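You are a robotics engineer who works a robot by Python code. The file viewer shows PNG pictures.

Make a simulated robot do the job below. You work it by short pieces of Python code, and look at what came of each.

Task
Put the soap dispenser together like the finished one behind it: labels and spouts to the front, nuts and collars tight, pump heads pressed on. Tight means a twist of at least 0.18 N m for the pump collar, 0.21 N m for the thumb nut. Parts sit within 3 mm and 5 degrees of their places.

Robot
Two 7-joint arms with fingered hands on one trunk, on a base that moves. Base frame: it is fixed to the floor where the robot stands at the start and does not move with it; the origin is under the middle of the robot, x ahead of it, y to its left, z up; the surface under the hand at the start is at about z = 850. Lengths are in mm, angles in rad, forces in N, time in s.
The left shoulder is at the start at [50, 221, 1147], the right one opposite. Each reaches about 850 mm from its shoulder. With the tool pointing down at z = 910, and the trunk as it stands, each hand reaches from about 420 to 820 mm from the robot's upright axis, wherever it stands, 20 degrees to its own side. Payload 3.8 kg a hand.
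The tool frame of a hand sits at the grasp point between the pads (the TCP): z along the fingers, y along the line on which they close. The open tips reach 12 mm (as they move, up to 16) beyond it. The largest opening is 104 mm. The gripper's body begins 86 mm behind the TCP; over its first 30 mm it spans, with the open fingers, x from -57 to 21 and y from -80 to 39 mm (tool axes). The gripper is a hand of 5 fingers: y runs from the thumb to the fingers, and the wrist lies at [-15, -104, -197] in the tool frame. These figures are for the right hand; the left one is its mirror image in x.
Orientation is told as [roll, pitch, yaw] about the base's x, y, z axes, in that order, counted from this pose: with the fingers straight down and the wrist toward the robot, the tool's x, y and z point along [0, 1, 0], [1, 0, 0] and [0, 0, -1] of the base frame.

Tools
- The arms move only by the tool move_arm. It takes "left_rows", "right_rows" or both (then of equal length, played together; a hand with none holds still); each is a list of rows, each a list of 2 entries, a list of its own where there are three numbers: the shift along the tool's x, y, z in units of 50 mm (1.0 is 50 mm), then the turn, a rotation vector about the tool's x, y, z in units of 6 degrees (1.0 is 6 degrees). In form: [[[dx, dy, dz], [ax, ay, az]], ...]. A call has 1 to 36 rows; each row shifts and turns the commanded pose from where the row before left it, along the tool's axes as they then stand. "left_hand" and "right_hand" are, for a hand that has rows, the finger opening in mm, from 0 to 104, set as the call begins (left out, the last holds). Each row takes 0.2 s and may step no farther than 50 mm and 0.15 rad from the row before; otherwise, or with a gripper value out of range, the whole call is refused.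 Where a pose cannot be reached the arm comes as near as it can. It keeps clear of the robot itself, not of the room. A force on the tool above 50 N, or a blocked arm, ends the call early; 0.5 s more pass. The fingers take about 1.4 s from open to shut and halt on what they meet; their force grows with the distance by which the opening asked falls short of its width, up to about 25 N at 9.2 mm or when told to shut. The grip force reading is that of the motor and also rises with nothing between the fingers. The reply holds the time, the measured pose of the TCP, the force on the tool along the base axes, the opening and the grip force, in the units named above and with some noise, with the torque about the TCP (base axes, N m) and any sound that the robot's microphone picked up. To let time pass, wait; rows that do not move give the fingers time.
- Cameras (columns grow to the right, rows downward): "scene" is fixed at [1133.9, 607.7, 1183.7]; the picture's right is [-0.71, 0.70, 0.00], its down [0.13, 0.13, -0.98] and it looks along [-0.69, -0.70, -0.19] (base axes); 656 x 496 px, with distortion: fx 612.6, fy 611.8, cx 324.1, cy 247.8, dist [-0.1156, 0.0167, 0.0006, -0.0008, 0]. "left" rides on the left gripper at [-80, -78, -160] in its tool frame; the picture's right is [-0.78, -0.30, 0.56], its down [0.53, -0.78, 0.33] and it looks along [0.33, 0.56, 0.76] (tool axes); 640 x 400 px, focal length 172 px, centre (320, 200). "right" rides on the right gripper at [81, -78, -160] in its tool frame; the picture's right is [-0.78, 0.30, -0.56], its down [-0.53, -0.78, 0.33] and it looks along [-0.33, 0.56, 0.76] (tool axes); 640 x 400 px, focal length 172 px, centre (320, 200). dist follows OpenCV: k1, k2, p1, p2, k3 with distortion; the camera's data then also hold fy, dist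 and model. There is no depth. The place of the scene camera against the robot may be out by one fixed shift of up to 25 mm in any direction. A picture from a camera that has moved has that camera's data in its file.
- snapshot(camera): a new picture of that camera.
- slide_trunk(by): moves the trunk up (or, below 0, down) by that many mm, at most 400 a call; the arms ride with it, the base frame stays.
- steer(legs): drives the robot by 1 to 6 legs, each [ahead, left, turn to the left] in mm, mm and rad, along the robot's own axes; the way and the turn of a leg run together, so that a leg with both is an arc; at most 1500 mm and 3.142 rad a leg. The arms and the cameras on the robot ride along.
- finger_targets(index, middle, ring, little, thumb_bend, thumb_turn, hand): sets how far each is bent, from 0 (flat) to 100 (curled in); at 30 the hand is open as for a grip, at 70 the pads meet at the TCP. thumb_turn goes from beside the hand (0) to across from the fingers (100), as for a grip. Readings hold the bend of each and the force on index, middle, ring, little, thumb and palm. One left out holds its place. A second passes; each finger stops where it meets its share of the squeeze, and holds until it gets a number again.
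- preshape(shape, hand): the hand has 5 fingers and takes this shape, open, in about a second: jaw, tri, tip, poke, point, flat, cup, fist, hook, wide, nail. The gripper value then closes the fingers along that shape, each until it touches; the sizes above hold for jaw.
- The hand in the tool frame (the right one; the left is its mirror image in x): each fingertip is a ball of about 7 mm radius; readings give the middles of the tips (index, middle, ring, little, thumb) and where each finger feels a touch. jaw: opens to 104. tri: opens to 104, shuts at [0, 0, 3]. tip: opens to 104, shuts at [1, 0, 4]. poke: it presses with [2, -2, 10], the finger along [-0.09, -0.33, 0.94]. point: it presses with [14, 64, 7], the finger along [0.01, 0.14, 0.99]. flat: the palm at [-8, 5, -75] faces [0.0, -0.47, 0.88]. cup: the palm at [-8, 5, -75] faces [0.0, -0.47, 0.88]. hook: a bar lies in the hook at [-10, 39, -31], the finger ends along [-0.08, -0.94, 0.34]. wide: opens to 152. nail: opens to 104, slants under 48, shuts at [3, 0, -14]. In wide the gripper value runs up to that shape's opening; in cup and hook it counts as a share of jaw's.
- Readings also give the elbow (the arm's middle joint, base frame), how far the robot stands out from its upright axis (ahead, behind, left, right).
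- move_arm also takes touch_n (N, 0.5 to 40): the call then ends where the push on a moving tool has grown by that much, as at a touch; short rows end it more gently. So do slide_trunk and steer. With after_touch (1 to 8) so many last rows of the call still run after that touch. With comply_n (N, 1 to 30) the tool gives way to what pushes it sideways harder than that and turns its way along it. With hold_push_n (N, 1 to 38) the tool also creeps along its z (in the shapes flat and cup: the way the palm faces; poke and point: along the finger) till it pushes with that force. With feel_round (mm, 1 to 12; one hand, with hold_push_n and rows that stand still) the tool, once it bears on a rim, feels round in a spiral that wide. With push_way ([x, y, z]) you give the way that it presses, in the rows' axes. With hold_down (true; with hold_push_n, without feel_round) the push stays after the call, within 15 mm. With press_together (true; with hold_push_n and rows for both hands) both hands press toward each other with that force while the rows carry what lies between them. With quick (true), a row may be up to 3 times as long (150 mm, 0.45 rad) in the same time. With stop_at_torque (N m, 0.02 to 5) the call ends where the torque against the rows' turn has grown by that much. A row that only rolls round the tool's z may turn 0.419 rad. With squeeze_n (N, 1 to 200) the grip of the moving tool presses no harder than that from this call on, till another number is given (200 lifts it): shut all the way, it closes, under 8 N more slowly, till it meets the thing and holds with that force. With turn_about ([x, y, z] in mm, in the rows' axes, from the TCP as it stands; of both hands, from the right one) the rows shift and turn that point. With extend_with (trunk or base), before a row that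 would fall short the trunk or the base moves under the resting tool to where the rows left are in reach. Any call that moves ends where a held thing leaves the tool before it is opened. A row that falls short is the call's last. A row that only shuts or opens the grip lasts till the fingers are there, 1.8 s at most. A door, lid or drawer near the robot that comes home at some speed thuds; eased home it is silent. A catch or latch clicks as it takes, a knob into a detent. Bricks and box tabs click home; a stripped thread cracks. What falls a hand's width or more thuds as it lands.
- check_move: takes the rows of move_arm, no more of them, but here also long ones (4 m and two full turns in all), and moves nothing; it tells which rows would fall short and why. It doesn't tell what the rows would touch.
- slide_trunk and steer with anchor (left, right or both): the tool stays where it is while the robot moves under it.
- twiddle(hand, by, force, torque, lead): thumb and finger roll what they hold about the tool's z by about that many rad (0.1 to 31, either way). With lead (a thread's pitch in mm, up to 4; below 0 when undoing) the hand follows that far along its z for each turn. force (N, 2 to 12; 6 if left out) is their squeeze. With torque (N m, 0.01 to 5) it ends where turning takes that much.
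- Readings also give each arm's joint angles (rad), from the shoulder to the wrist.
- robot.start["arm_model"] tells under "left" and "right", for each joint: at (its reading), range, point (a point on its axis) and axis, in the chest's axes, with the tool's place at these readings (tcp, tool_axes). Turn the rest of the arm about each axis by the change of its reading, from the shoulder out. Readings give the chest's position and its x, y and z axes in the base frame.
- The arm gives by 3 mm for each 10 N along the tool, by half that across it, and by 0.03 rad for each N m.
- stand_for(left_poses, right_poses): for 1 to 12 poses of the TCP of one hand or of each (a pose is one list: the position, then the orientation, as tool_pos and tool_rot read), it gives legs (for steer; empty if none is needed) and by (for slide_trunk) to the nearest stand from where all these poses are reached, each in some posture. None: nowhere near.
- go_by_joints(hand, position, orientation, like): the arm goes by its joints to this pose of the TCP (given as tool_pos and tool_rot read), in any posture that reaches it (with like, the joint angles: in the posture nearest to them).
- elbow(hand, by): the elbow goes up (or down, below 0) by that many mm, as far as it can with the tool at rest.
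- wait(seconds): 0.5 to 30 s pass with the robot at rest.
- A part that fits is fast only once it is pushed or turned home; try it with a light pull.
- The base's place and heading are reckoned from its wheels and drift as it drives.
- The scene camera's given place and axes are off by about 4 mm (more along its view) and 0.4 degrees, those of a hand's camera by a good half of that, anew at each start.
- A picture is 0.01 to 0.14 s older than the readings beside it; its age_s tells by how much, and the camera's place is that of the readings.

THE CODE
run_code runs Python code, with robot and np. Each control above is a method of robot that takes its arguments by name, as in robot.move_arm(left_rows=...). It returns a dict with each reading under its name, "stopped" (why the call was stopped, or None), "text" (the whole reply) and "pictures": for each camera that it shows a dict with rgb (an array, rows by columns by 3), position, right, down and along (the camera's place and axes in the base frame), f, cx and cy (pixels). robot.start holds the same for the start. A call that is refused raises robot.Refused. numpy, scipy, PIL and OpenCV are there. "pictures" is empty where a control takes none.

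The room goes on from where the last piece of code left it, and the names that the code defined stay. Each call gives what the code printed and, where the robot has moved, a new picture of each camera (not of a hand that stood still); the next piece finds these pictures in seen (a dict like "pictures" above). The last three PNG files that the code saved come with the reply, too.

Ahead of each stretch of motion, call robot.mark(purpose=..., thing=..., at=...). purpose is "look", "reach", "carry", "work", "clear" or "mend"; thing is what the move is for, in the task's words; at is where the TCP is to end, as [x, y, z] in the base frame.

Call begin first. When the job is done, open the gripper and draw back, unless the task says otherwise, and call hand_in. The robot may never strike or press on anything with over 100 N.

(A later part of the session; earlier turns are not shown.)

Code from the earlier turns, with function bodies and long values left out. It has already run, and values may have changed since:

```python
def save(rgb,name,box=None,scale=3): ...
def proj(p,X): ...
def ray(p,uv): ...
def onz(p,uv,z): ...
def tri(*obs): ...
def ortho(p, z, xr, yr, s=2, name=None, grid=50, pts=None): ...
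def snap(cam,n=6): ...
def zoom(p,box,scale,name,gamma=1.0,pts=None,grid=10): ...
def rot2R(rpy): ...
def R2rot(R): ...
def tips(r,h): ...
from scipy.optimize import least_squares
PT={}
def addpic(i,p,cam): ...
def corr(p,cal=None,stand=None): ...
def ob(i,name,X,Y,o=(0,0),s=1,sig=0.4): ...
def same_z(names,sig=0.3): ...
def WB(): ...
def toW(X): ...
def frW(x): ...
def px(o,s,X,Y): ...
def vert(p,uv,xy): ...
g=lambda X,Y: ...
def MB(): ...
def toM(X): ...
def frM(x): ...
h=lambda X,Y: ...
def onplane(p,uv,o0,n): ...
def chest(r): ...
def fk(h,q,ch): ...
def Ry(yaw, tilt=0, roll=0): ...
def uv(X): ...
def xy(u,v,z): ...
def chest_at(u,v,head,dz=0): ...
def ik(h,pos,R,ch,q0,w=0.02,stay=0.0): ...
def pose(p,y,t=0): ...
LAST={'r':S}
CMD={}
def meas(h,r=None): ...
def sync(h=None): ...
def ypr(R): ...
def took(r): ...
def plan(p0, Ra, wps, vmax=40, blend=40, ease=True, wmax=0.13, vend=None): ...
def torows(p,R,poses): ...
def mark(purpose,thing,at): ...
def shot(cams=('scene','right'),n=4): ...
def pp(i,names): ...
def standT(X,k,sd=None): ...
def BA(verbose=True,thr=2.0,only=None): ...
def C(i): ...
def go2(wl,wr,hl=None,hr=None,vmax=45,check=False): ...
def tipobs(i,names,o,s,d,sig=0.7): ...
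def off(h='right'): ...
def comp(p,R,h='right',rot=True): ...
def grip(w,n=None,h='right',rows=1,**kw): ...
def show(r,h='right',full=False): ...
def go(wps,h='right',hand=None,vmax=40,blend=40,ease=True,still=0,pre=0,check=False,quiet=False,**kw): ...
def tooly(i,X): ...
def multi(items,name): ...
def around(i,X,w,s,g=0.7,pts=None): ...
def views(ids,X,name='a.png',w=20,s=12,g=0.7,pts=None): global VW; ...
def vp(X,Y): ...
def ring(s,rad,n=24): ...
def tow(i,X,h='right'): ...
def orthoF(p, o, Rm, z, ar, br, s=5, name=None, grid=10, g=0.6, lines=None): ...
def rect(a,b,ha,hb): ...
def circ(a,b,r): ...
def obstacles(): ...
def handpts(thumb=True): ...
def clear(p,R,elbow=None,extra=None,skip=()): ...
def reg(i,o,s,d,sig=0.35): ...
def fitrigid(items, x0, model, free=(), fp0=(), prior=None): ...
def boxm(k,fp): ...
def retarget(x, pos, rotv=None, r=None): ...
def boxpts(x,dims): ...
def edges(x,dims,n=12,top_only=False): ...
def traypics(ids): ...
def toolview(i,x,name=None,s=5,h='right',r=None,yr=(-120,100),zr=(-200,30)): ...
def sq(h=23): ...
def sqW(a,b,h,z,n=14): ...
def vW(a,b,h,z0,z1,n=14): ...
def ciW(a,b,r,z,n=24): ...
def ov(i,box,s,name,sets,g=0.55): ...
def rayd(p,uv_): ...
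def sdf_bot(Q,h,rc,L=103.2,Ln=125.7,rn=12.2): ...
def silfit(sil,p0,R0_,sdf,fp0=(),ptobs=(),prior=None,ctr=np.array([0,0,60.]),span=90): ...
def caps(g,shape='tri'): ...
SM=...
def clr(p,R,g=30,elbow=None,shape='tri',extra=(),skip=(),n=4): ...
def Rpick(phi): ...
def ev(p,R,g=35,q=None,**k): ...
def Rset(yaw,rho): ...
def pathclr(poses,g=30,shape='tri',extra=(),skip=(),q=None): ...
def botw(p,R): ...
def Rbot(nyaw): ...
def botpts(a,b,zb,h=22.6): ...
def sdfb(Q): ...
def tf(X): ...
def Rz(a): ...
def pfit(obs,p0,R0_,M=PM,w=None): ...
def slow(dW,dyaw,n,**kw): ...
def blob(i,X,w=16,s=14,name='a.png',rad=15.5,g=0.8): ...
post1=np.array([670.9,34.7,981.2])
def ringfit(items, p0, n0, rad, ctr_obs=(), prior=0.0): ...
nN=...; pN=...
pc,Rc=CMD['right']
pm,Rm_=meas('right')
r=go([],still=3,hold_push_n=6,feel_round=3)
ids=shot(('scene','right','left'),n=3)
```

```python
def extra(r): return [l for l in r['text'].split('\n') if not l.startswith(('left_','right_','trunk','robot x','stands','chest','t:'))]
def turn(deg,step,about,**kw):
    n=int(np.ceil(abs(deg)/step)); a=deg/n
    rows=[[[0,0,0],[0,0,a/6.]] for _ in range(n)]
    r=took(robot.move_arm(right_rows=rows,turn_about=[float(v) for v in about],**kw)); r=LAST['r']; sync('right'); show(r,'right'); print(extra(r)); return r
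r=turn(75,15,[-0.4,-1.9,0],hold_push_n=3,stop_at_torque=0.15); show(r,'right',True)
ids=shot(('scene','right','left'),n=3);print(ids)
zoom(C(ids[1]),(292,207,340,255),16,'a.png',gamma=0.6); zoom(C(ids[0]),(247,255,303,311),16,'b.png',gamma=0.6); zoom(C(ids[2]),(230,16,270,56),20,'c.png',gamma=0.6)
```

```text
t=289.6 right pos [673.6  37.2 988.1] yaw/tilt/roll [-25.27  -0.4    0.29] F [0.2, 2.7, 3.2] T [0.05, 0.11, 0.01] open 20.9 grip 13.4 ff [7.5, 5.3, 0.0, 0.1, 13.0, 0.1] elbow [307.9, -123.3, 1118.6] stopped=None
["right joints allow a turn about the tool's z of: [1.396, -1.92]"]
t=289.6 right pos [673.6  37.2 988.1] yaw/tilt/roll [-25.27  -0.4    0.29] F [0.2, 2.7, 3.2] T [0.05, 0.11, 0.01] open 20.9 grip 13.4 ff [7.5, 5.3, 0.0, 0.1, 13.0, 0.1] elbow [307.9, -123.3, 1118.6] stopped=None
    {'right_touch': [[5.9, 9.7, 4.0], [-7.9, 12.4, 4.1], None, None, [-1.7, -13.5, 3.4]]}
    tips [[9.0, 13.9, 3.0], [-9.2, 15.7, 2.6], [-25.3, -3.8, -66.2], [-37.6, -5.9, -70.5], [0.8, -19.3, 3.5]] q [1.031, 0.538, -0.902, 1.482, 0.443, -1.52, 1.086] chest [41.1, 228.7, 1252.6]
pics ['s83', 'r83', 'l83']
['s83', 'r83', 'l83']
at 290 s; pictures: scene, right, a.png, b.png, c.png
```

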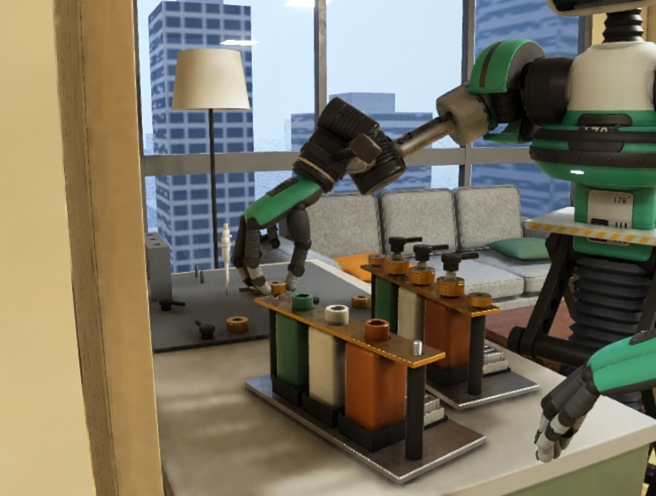

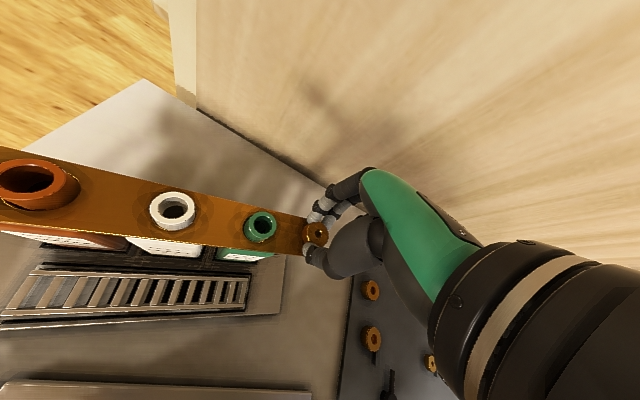

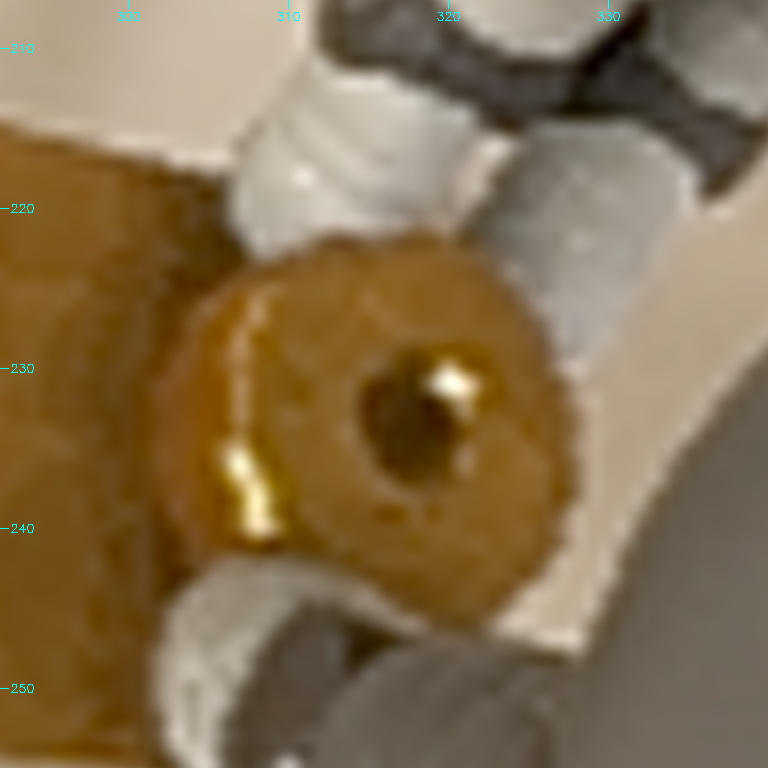

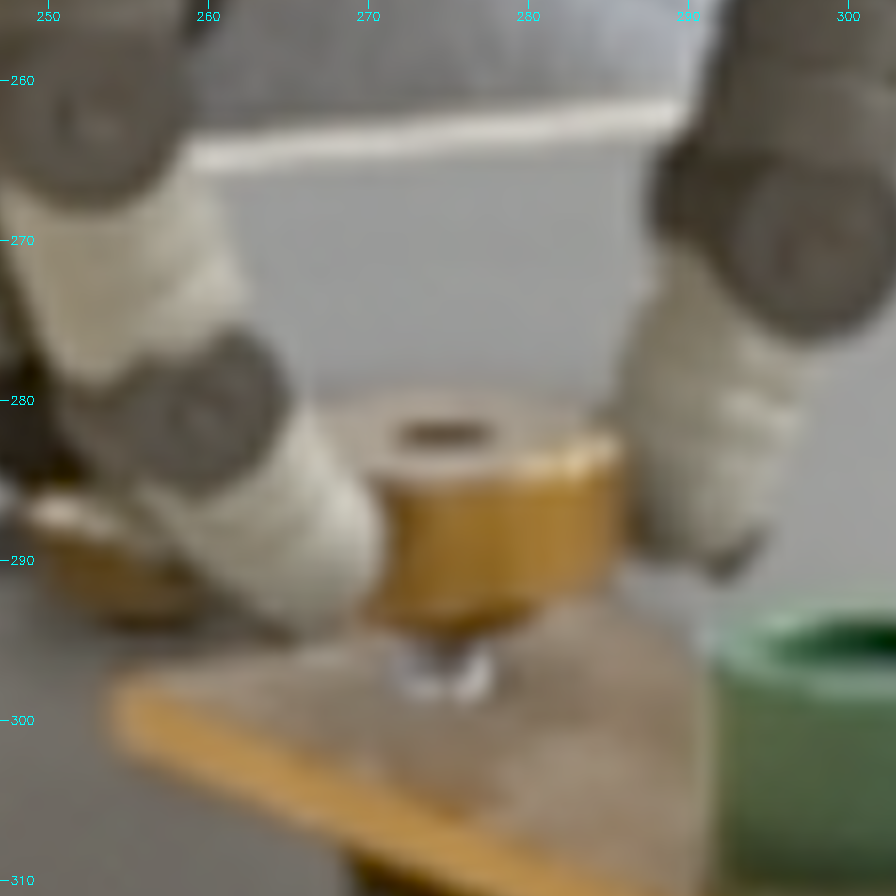

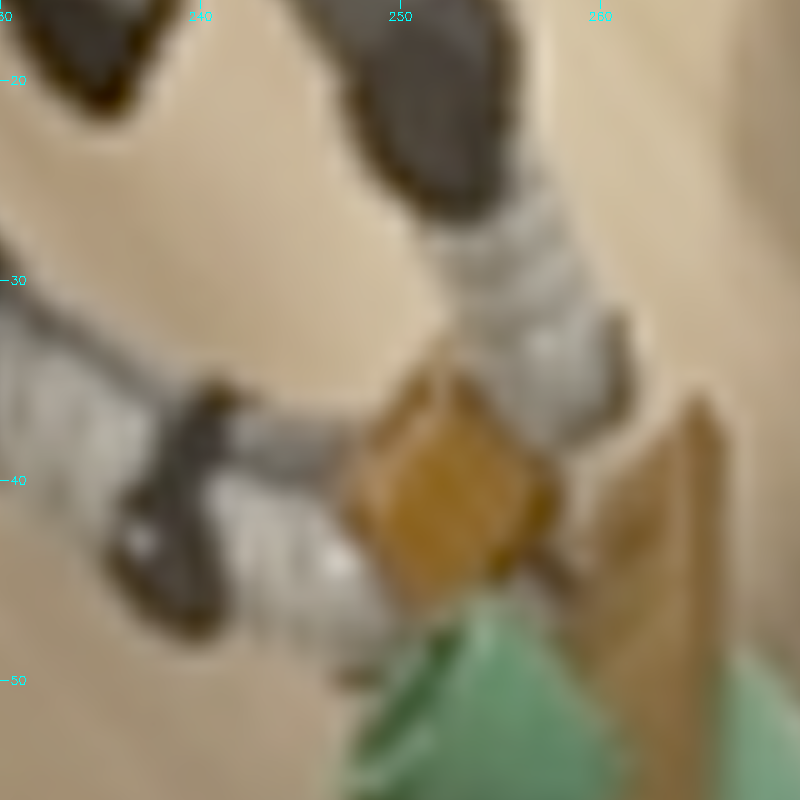

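```python
def topz(i,uv_,xy_):
    o,d=rayd(C(i),uv_); t=((np.array(xy_)-o[:2])@d[:2])/(d[:2]@d[:2]); X=o+t*d; return X
print(topz('s83',px((247,255),16,446,434),post1[:2]))
r=took(robot.preshape(shape='tip',hand='right')); show(LAST['r'],'right',True)
ids=shot(('scene','right'),n=3);print(ids)
zoom(C(ids[1]),(292,207,340,255),16,'a.png',gamma=0.6); zoom(C(ids[0]),(247,255,303,311),16,'b.png',gamma=0.6)
```

```text
[670.79  34.79 989.5 ]
t=290.5 right pos [672.   34.1 987.7] yaw/tilt/roll [-25.15  -0.29   0.11] F [0.5, -0.1, 0.8] T [0.01, 0.01, 0.02] open 92.3 grip 0.0 ff [0.0, 0.1, 0.0, 0.0, 0.0, 0.1] elbow [305.7, -124.1, 1116.1] stopped=None
    tips [[0.5, 56.7, 3.1], [-8.7, -3.2, -44.0], [-24.8, -7.1, -57.0], [-37.4, -7.5, -66.0], [0.3, -57.2, 2.2]] q [1.03, 0.539, -0.904, 1.478, 0.445, -1.518, 1.08] chest [37.9, 228.0, 1250.6]
pics ['s84', 'r84']
['s84', 'r84']
at 291 s; pictures: scene, right, a.png, b.png
```

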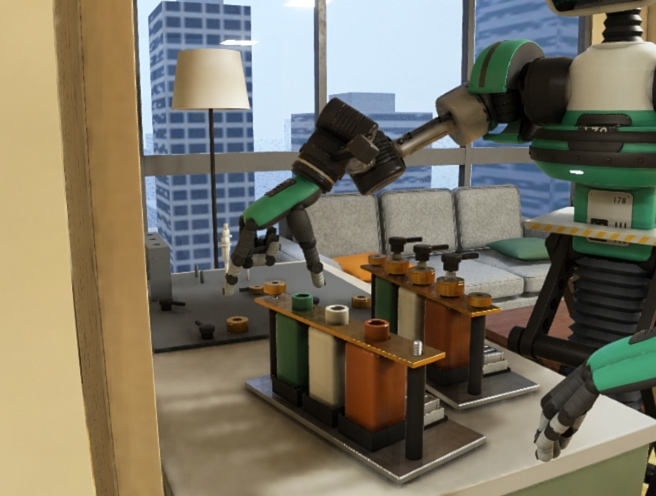

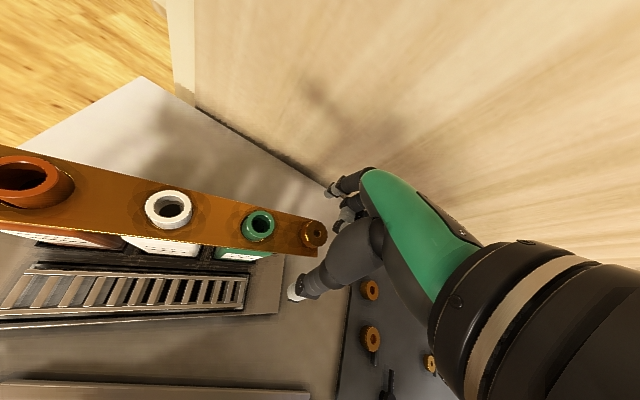

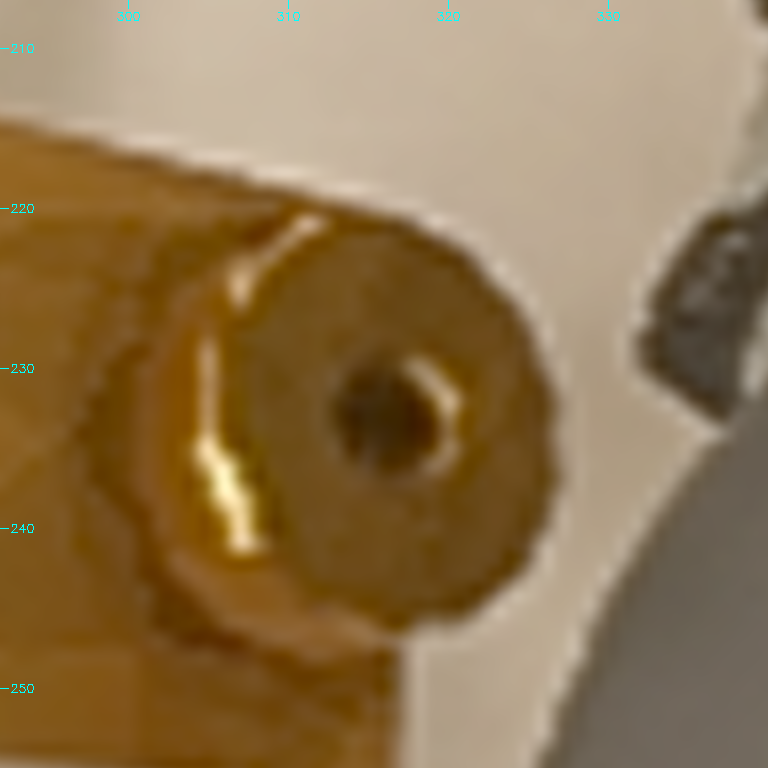

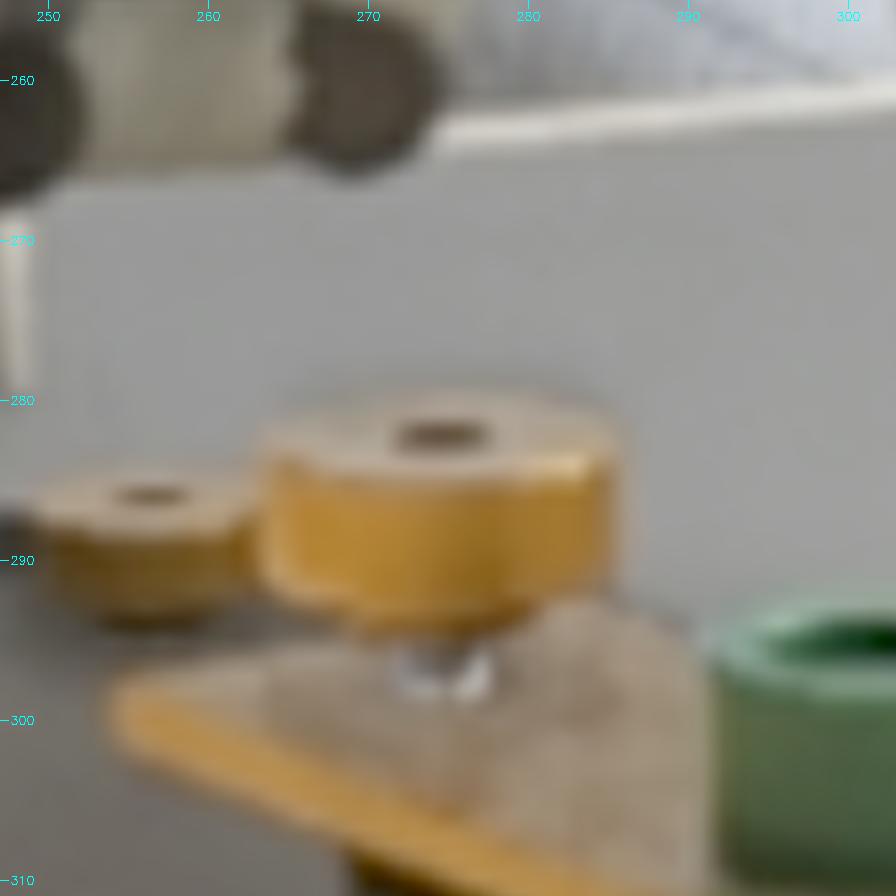

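```python
pm,Rm_=meas('right'); print(tf(onz(C('r84'),px((292,207),16,385,420),989.4)))
r=took(robot.twiddle(hand='right',by=6.3,force=7,torque=0.3,lead=1.5)); r=LAST['r']; sync('right'); show(r,'right',True); print(extra(r))
ids=shot(('scene','right'),n=3);print(ids)
zoom(C(ids[1]),(292,207,340,255),16,'a.png',gamma=0.6); zoom(C(ids[0]),(247,255,303,311),16,'b.png',gamma=0.6)
```

```text
[-0.7 -1.  -1.7]
t=318.1 right pos [672.1  33.9 985.7] yaw/tilt/roll [-25.1   -0.17   0.11] F [-0.6, -0.1, 0.1] T [-0.01, 0.01, 0.01] open 22.0 grip 0.0 ff [0.0, 0.1, 0.0, 0.1, 0.0, 0.0] elbow [305.7, -124.1, 1116.1] stopped=None
    {'right_mean force': [1.0, -0.44, 0.11], 'fingers rolled': 6.388, 'strokes': 10}
    tips [[7.7, 18.7, 5.0], [-8.5, -2.7, -50.6], [-25.2, -7.7, -58.0], [-35.9, -6.3, -65.3], [-8.8, -23.7, 2.5]] q [1.028, 0.538, -0.904, 1.478, 0.445, -1.517, 1.08] chest [41.3, 228.0, 1252.5]
['fingers rolled: 6.388', 'strokes: 10']
pics ['s85', 'r85']
['s85', 'r85']
at 318 s; pictures: scene, right, a.png, b.png
```

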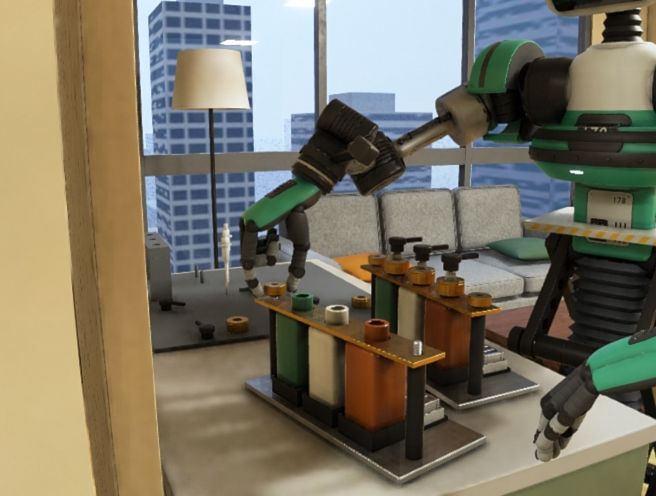

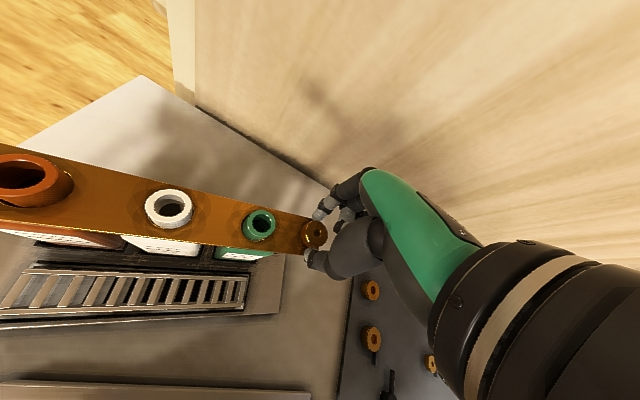

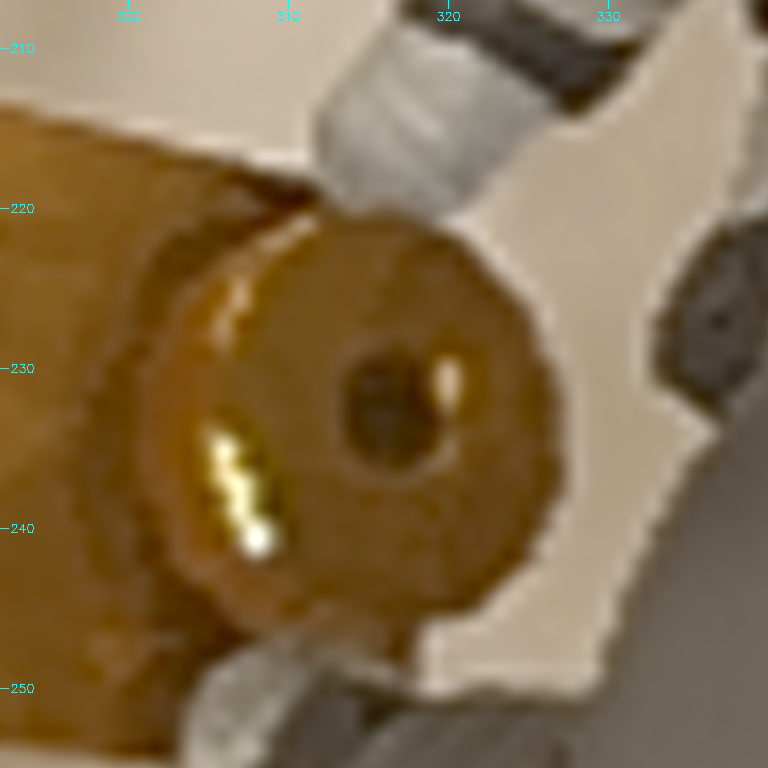

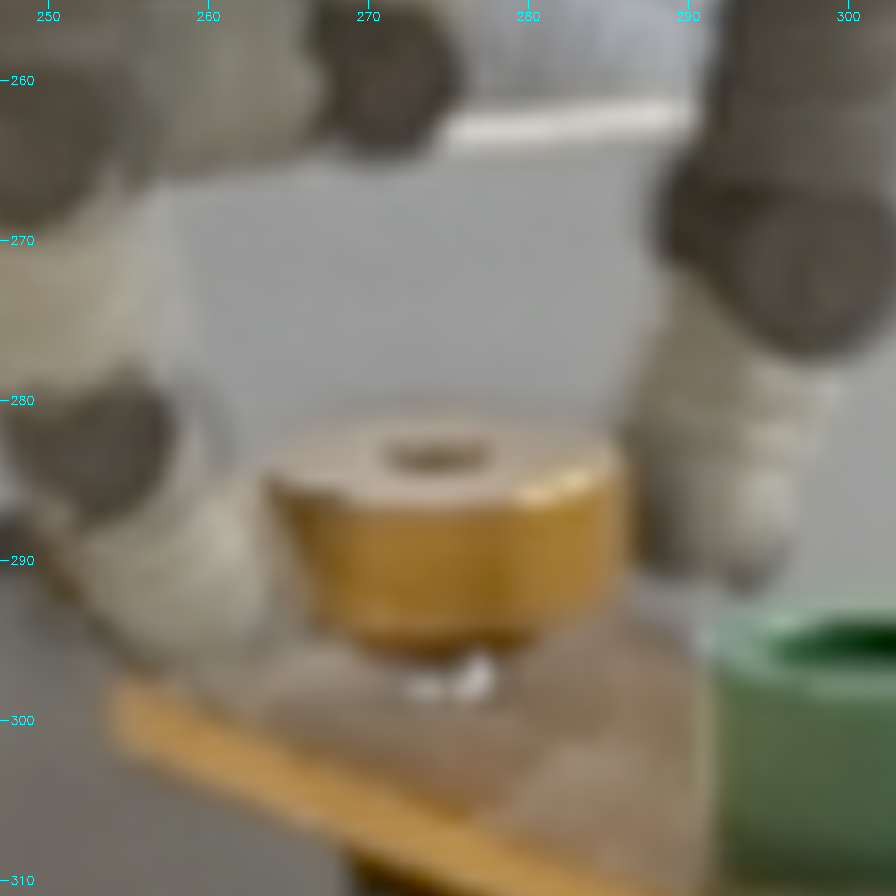

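```python
AB=[0,-1.5,0]
def rollrows(deg,step,pre=0):
    n=int(np.ceil(abs(deg)/step)); 
    w=np.ones(n)
    if n>=4:
        n+=1; w=np.ones(n); w[0]=w[-1]=0.5
    w=w/w.sum()*deg
    return [[[0,0,0],[0,0,0]]]*pre+[[[0,0,0],[0,0,float(a)/6.]] for a in w]
def mv(rows,**kw):
    took(robot.move_arm(right_rows=rows,**kw)); r=LAST['r']; sync('right'); show(r,'right'); 
    ex=[l for l in extra(r) if 'allow' not in l]
    if ex: print('   ',ex)
    return r
def yawnow(): return ypr(meas('right')[1])[0]
def back(toyaw,opening,pre=1): return mv(rollrows(yawnow()-toyaw,23.5,pre),right_hand=opening,turn_about=AB)
def close(sq,n=3): return mv([[[0,0,0],[0,0,0]]]*n,right_hand=0,squeeze_n=sq)
def screw(toyaw,step=20,tq=0.13,**kw): return mv(rollrows(yawnow()-toyaw,step),turn_about=AB,stop_at_torque=tq,**kw)
print(yawnow())
r=took(robot.preshape(shape='tri',hand='right'))
r=back(65,31,pre=2)
print(tf.__name__, meas('right')[0]+meas('right')[1]@np.array(AB))
r=close(11)
r=screw(-95); show(r,'right',True)
ids=shot(('scene','right'),n=3);print(ids)
zoom(C(ids[1]),(292,207,340,255),16,'a.png',gamma=0.6); zoom(C(ids[0]),(247,255,303,311),16,'b.png',gamma=0.6)
```

```text
-25.09555142673006
t=322.3 right pos [672.1  38.  985. ] yaw/tilt/roll [65.03 -0.23 -0.11] F [0.6, -0.1, -0.8] T [0.02, -0.02, 0.0] open 31.3 grip 0.0 ff [0.0, 0.0, 0.0, 0.0, 0.2, 0.1] elbow [319.1, -126.1, 1143.8] stopped=None
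tf [671.47  36.64 984.99]
t=324.0 right pos [672.4  37.6 985. ] yaw/tilt/roll [64.8  -0.17 -0.11] F [0.6, -1.1, -0.5] T [-0.03, 0.0, 0.0] open 19.2 grip 10.5 ff [5.9, 4.7, 0.1, 0.0, 10.6, 0.0] elbow [319.1, -126.1, 1143.8] stopped=None
    {'right_mean force': [0.35, -0.65, -0.07]}
t=326.3 right pos [671.5  34.9 983.6] yaw/tilt/roll [-95.05   0.34   0.29] F [-0.4, 2.8, 0.4] T [-0.02, -0.03, 0.02] open 19.2 grip 11.1 ff [4.8, 4.3, 0.0, 0.0, 11.0, 0.0] elbow [360.3, 11.6, 1163.3] stopped=None
t=326.3 right pos [671.5  34.9 983.6] yaw/tilt/roll [-95.05   0.34   0.29] F [-0.4, 2.8, 0.4] T [-0.02, -0.03, 0.02] open 19.2 grip 11.1 ff [4.8, 4.3, 0.0, 0.0, 11.0, 0.0] elbow [360.3, 11.6, 1163.3] stopped=None
    {'right_touch': [[7.5, 10.0, 4.1], [-5.9, 10.1, 3.7], None, None, [1.7, -16.0, 3.0]]}
    tips [[7.9, 15.3, 3.5], [-8.8, 15.2, 4.3], [-24.7, -5.0, -64.5], [-37.1, -6.2, -71.2], [-0.4, -20.6, 2.8]] q [1.257, 0.059, -0.846, 0.705, 0.208, -1.984, 1.957] chest [41.6, 228.4, 1252.7]
pics ['s86', 'r86']
['s86', 'r86']
at 326 s; pictures: scene, right, a.png, b.png
```

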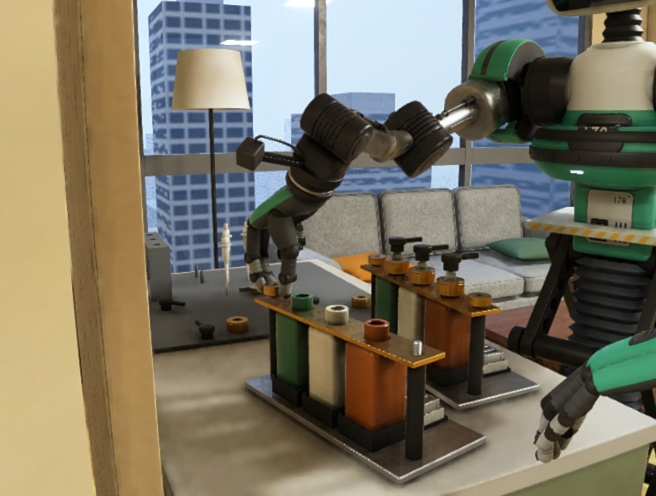

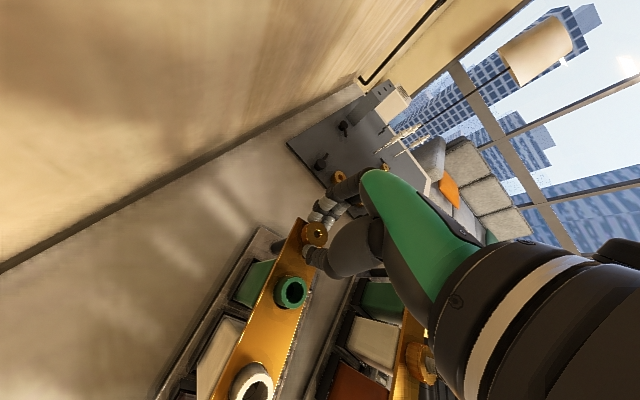

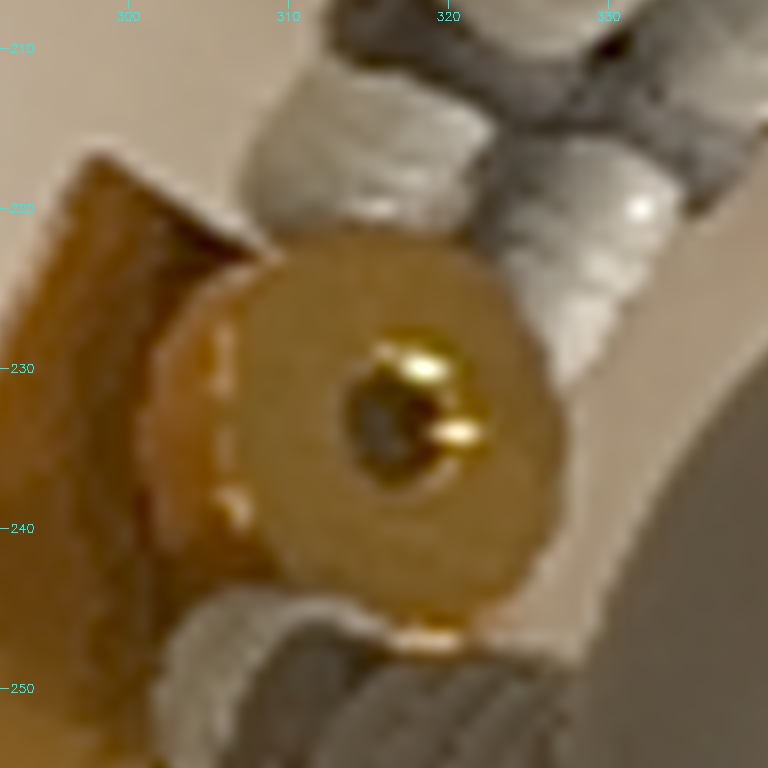

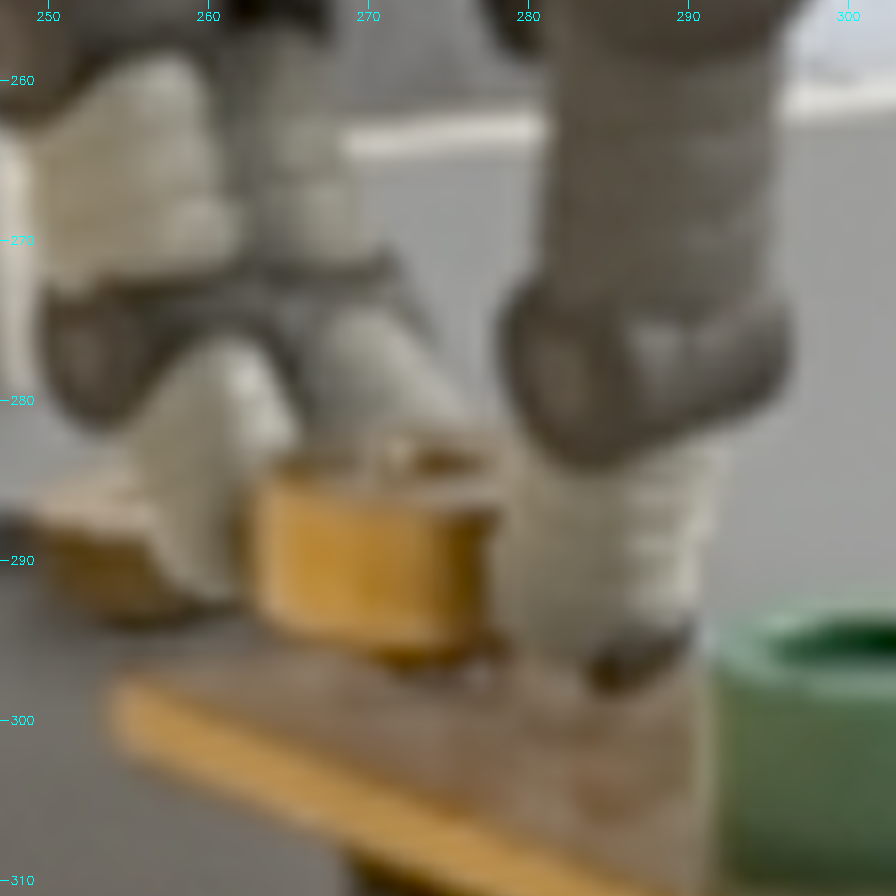

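```python
import inspect
print(SM)
print(yawnow(), CMD['right'])
```

```text
{'colA': (587.7, -166, 19, 876), 'colB': (511.2, -149, 19, 876), 'colC': (345.5, -114, 19, 876), 'nutA': (497.5, -223, 15.5, 873), 'nutB': (427, -319, 15.5, 873), 'headA': (644.4, -169, 13, 877), 'headB': (612.5, -351, 13, 877), 'headC': (419, -167.5, 13, 877), 'pump1': (471.7, -358.7, 13, 987), 'pump2': (416, -433.8, 13, 987), 'pump3': (372.7, -420.5, 13, 987), 'post1': (670.8, 34.7, 8, 982), 'post2': (701, 282.5, 8, 982), 'green': (678.0161527141566, 92.92640748743179, 31, 963), 'greenN': (678.0161527141566, 92.92640748743179, 13, 986), 'orange': (694.1710279497188, 223.93411720759832, 31, 963), 'orangeN': (694.1710279497188, 223.93411720759832, 13, 986), 'cream': (686.0935903319377, 158.43026234751505, 31, 963), 'creamN': (686.0935903319377, 158.43026234751505, 13, 986)}
-95.05369821220356 (array([671.5,  34.9, 983.6]), array([[ 1.  , -0.09,  0.01],
       [-0.09, -1.  ,  0.01],
       [ 0.  , -0.01, -1.  ]]))
at 326 s; pictures: none, as the robot has not moved
```

```python
back(65,31); close(11); screw(-85)
```

```text
t=329.3 right pos [671.4  37.7 986.3] yaw/tilt/roll [65.15 -0.4  -0.52] F [0.4, -0.1, -0.7] T [0.02, -0.03, 0.01] open 30.9 grip 0.0 ff [0.1, 0.0, 0.0, 0.0, 0.0, 0.0] elbow [315.5, -129.5, 1145.3] stopped=None
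t=330.8 right pos [669.6  35.9 984.6] yaw/tilt/roll [64.92 -0.29 -0.23] F [-0.7, -0.6, -0.1] T [-0.04, -0.04, -0.02] open 22.5 grip 7.9 ff [2.8, 3.8, 0.0, 0.0, 6.2, 0.1] elbow [315.5, -129.5, 1145.3] stopped=None
    {'right_mean force': [-0.12, -0.24, -0.02]}
t=333.1 right pos [672.1  34.7 984.8] yaw/tilt/roll [-85.26  -0.11   0.34] F [3.4, 4.0, 0.4] T [-0.03, 0.02, -0.01] open 20.5 grip 11.1 ff [3.3, 3.6, 0.1, 0.0, 9.9, 0.1] elbow [352.2, -11.4, 1149.2] stopped=None
at 333 s; pictures: scene, right
```

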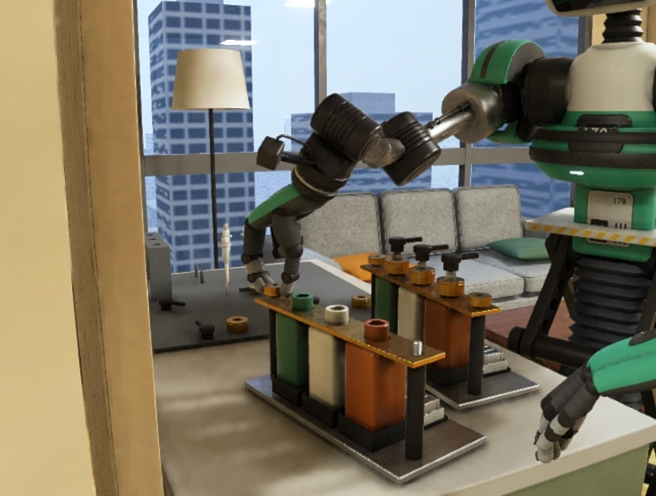

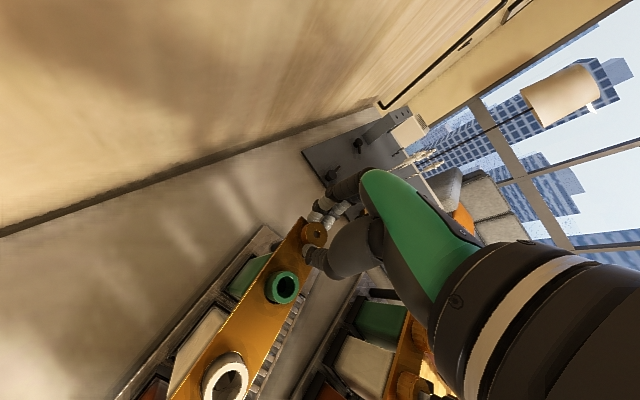

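```python
ids=shot()
zoom(C(ids[0]),(247,265,303,321),14,'a.png',gamma=0.7)
zoom(C(ids[1]),(292,207,340,255),16,'b.png',gamma=0.7)
print(LAST['r']['right_fingertips'])
```

```text
pics ['s87', 'r87']
[[9.6, 15.5, 4.2], [-9.5, 15.4, 5.1], [-25.5, -4.3, -64.8], [-37.5, -6.4, -70.4], [0.8, -19.5, 3.1]]
at 333 s; pictures: a.png, b.png
```

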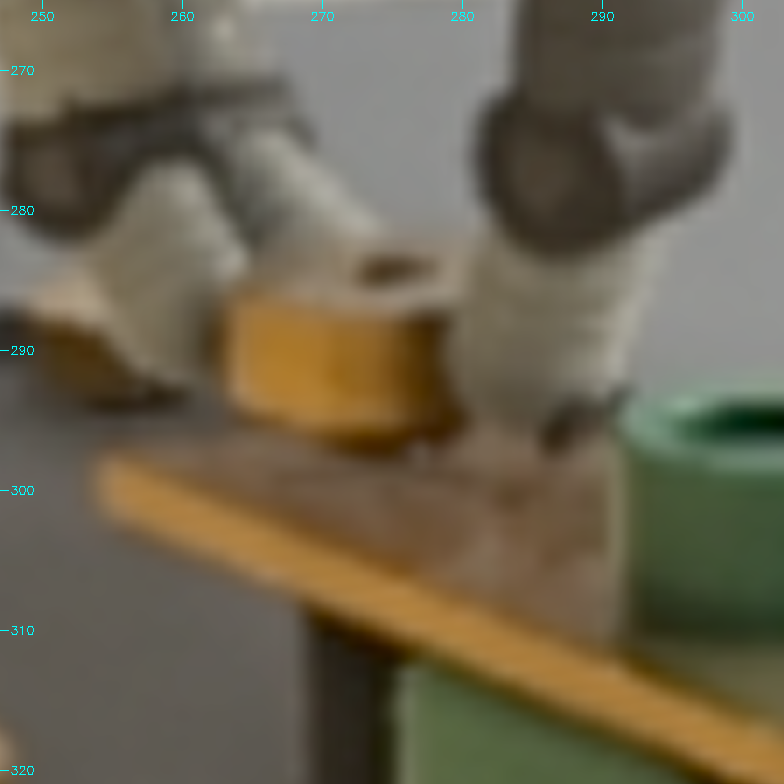

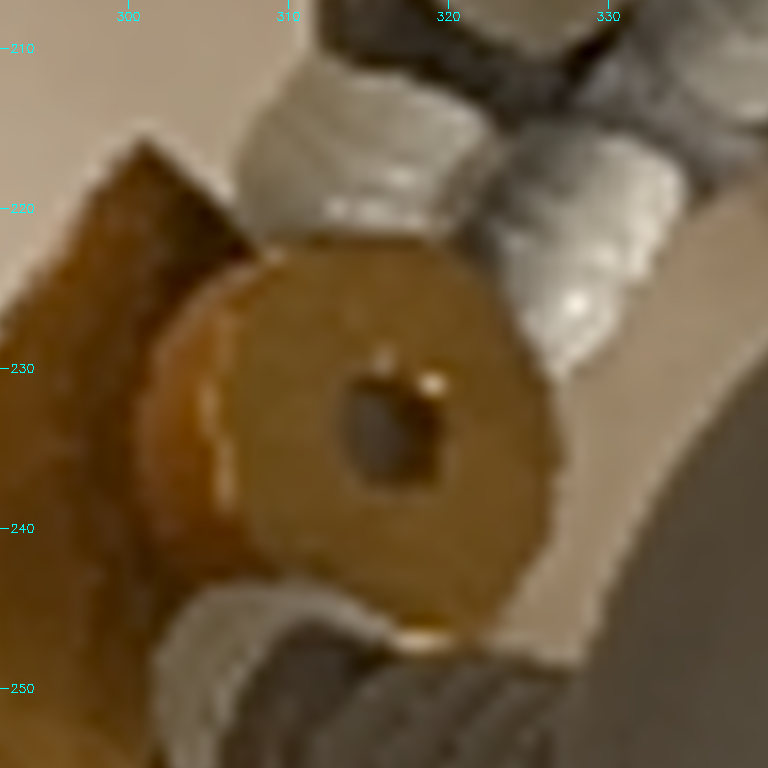

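```python
print(topz('s87',(275.3,284.2),post1[:2]), )
for k in ['s86','s85']:
    try: zoom(C(k),(247,265,303,321),14,k+'.png',gamma=0.7)
    except Exception as e: print(e)
```

```text
[670.42  35.09 986.78]
at 333 s; pictures: s86.png, s85.png
```

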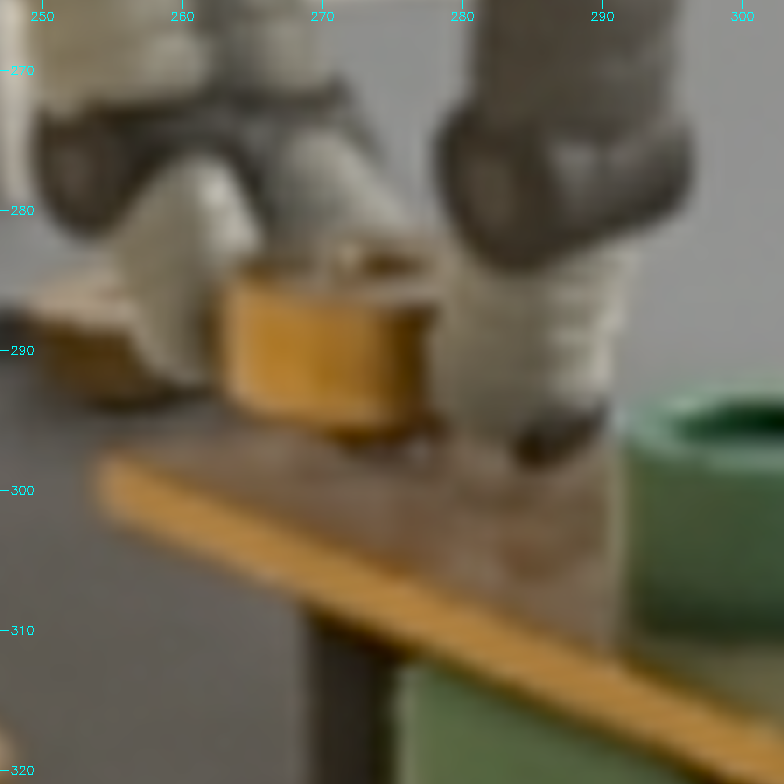

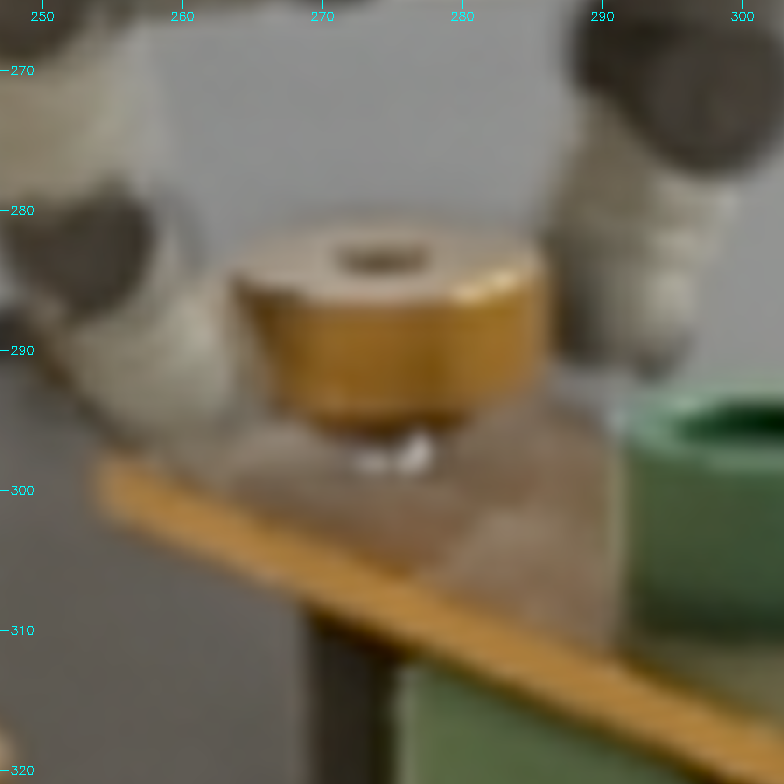

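```python
def back2(toyaw,opening,ctr,pre=1):
    p,R=meas('right'); rows=rollrows(yawnow()-toyaw,23.5,pre)
    d=np.array(ctr,float)-(p+R@np.array(AB)); d=np.clip(d,-4,4)
    d[:2]*=0.0
    rows[0]=[list(R.T@d/50),[0,0,0]]
    return mv(rows,right_hand=opening,turn_about=AB)
for k in range(3):
    back2(65,31,(671,35,982.5)); close(11); r=screw(-85)
    if r['stopped']: break
```

```text
t=336.1 right pos [673.4  36.2 983.5] yaw/tilt/roll [65.43 -0.11 -0.34] F [-0.4, -1.0, -0.1] T [0.01, 0.02, 0.04] open 30.7 grip 0.0 ff [0.1, 0.0, 0.0, 0.0, 1.4, 0.0] elbow [320.5, -126.2, 1148.6] stopped=None
t=338.4 right pos [675.5  36.4 983.4] yaw/tilt/roll [65.43 -0.23 -0.4 ] F [5.1, 1.4, 1.1] T [0.11, 0.02, -0.07] open 0.3 grip 10.9 ff [8.9, 0.0, 0.0, 0.0, 7.9, 0.1] elbow [321.2, -125.0, 1149.1] stopped=None
    {'right_mean force': [1.63, -0.48, 1.19]}
t=340.0 right pos [677.7  25.2 983.9] yaw/tilt/roll [-2.58 -0.17  0.06] F [5.9, -4.0, 1.0] T [0.01, 0.01, 0.08] open 0.0 grip 11.0 ff [3.5, 0.1, 0.0, 0.0, 0.0, 0.0] elbow [294.5, -153.8, 1135.9] stopped=stopped in row 6 (right hand): the torque grew by the amount asked; the commanded pose is now the measured one
    ['stopped in row 6 (right hand): the torque grew by the amount asked; the commanded pose is now the measured one']
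at 340 s; pictures: scene, right
```

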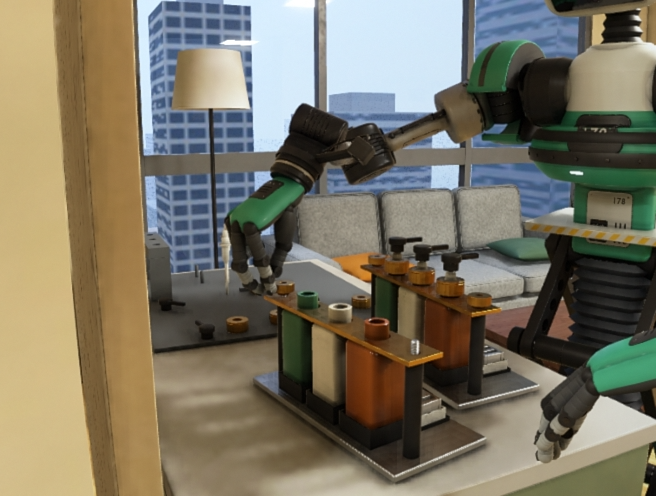

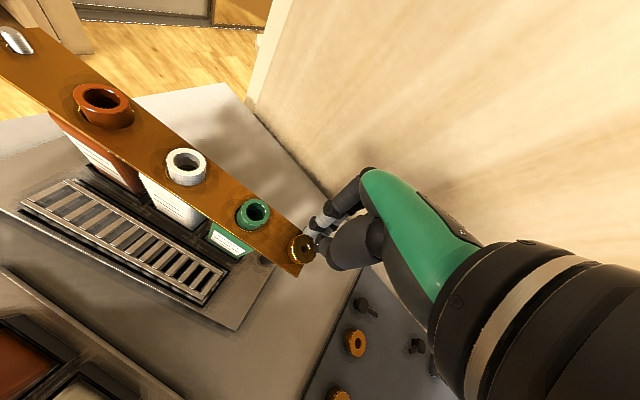

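```python
ids=shot(('scene','right','left'))
print(LAST['r']['right_fingertips'], LAST['r']['right_force'])
zoom(C(ids[0]),(240,260,330,330),10,'a.png',gamma=0.7)
zoom(C(ids[1]),(270,200,350,280),10,'b.png',gamma=0.7)
zoom(C(ids[0]),(230,270,510,490),4,'c.png',gamma=0.7,grid=20)
```

```text
pics ['s88', 'r88', 'l88']
[[8.4, -3.2, 1.8], [-10.4, 2.6, 5.5], [-26.2, -3.4, -65.4], [-36.6, -5.8, -71.8], [-4.8, -4.8, -0.1]] [5.9, -4.0, 1.0]
at 340 s; pictures: a.png, b.png, c.png
```

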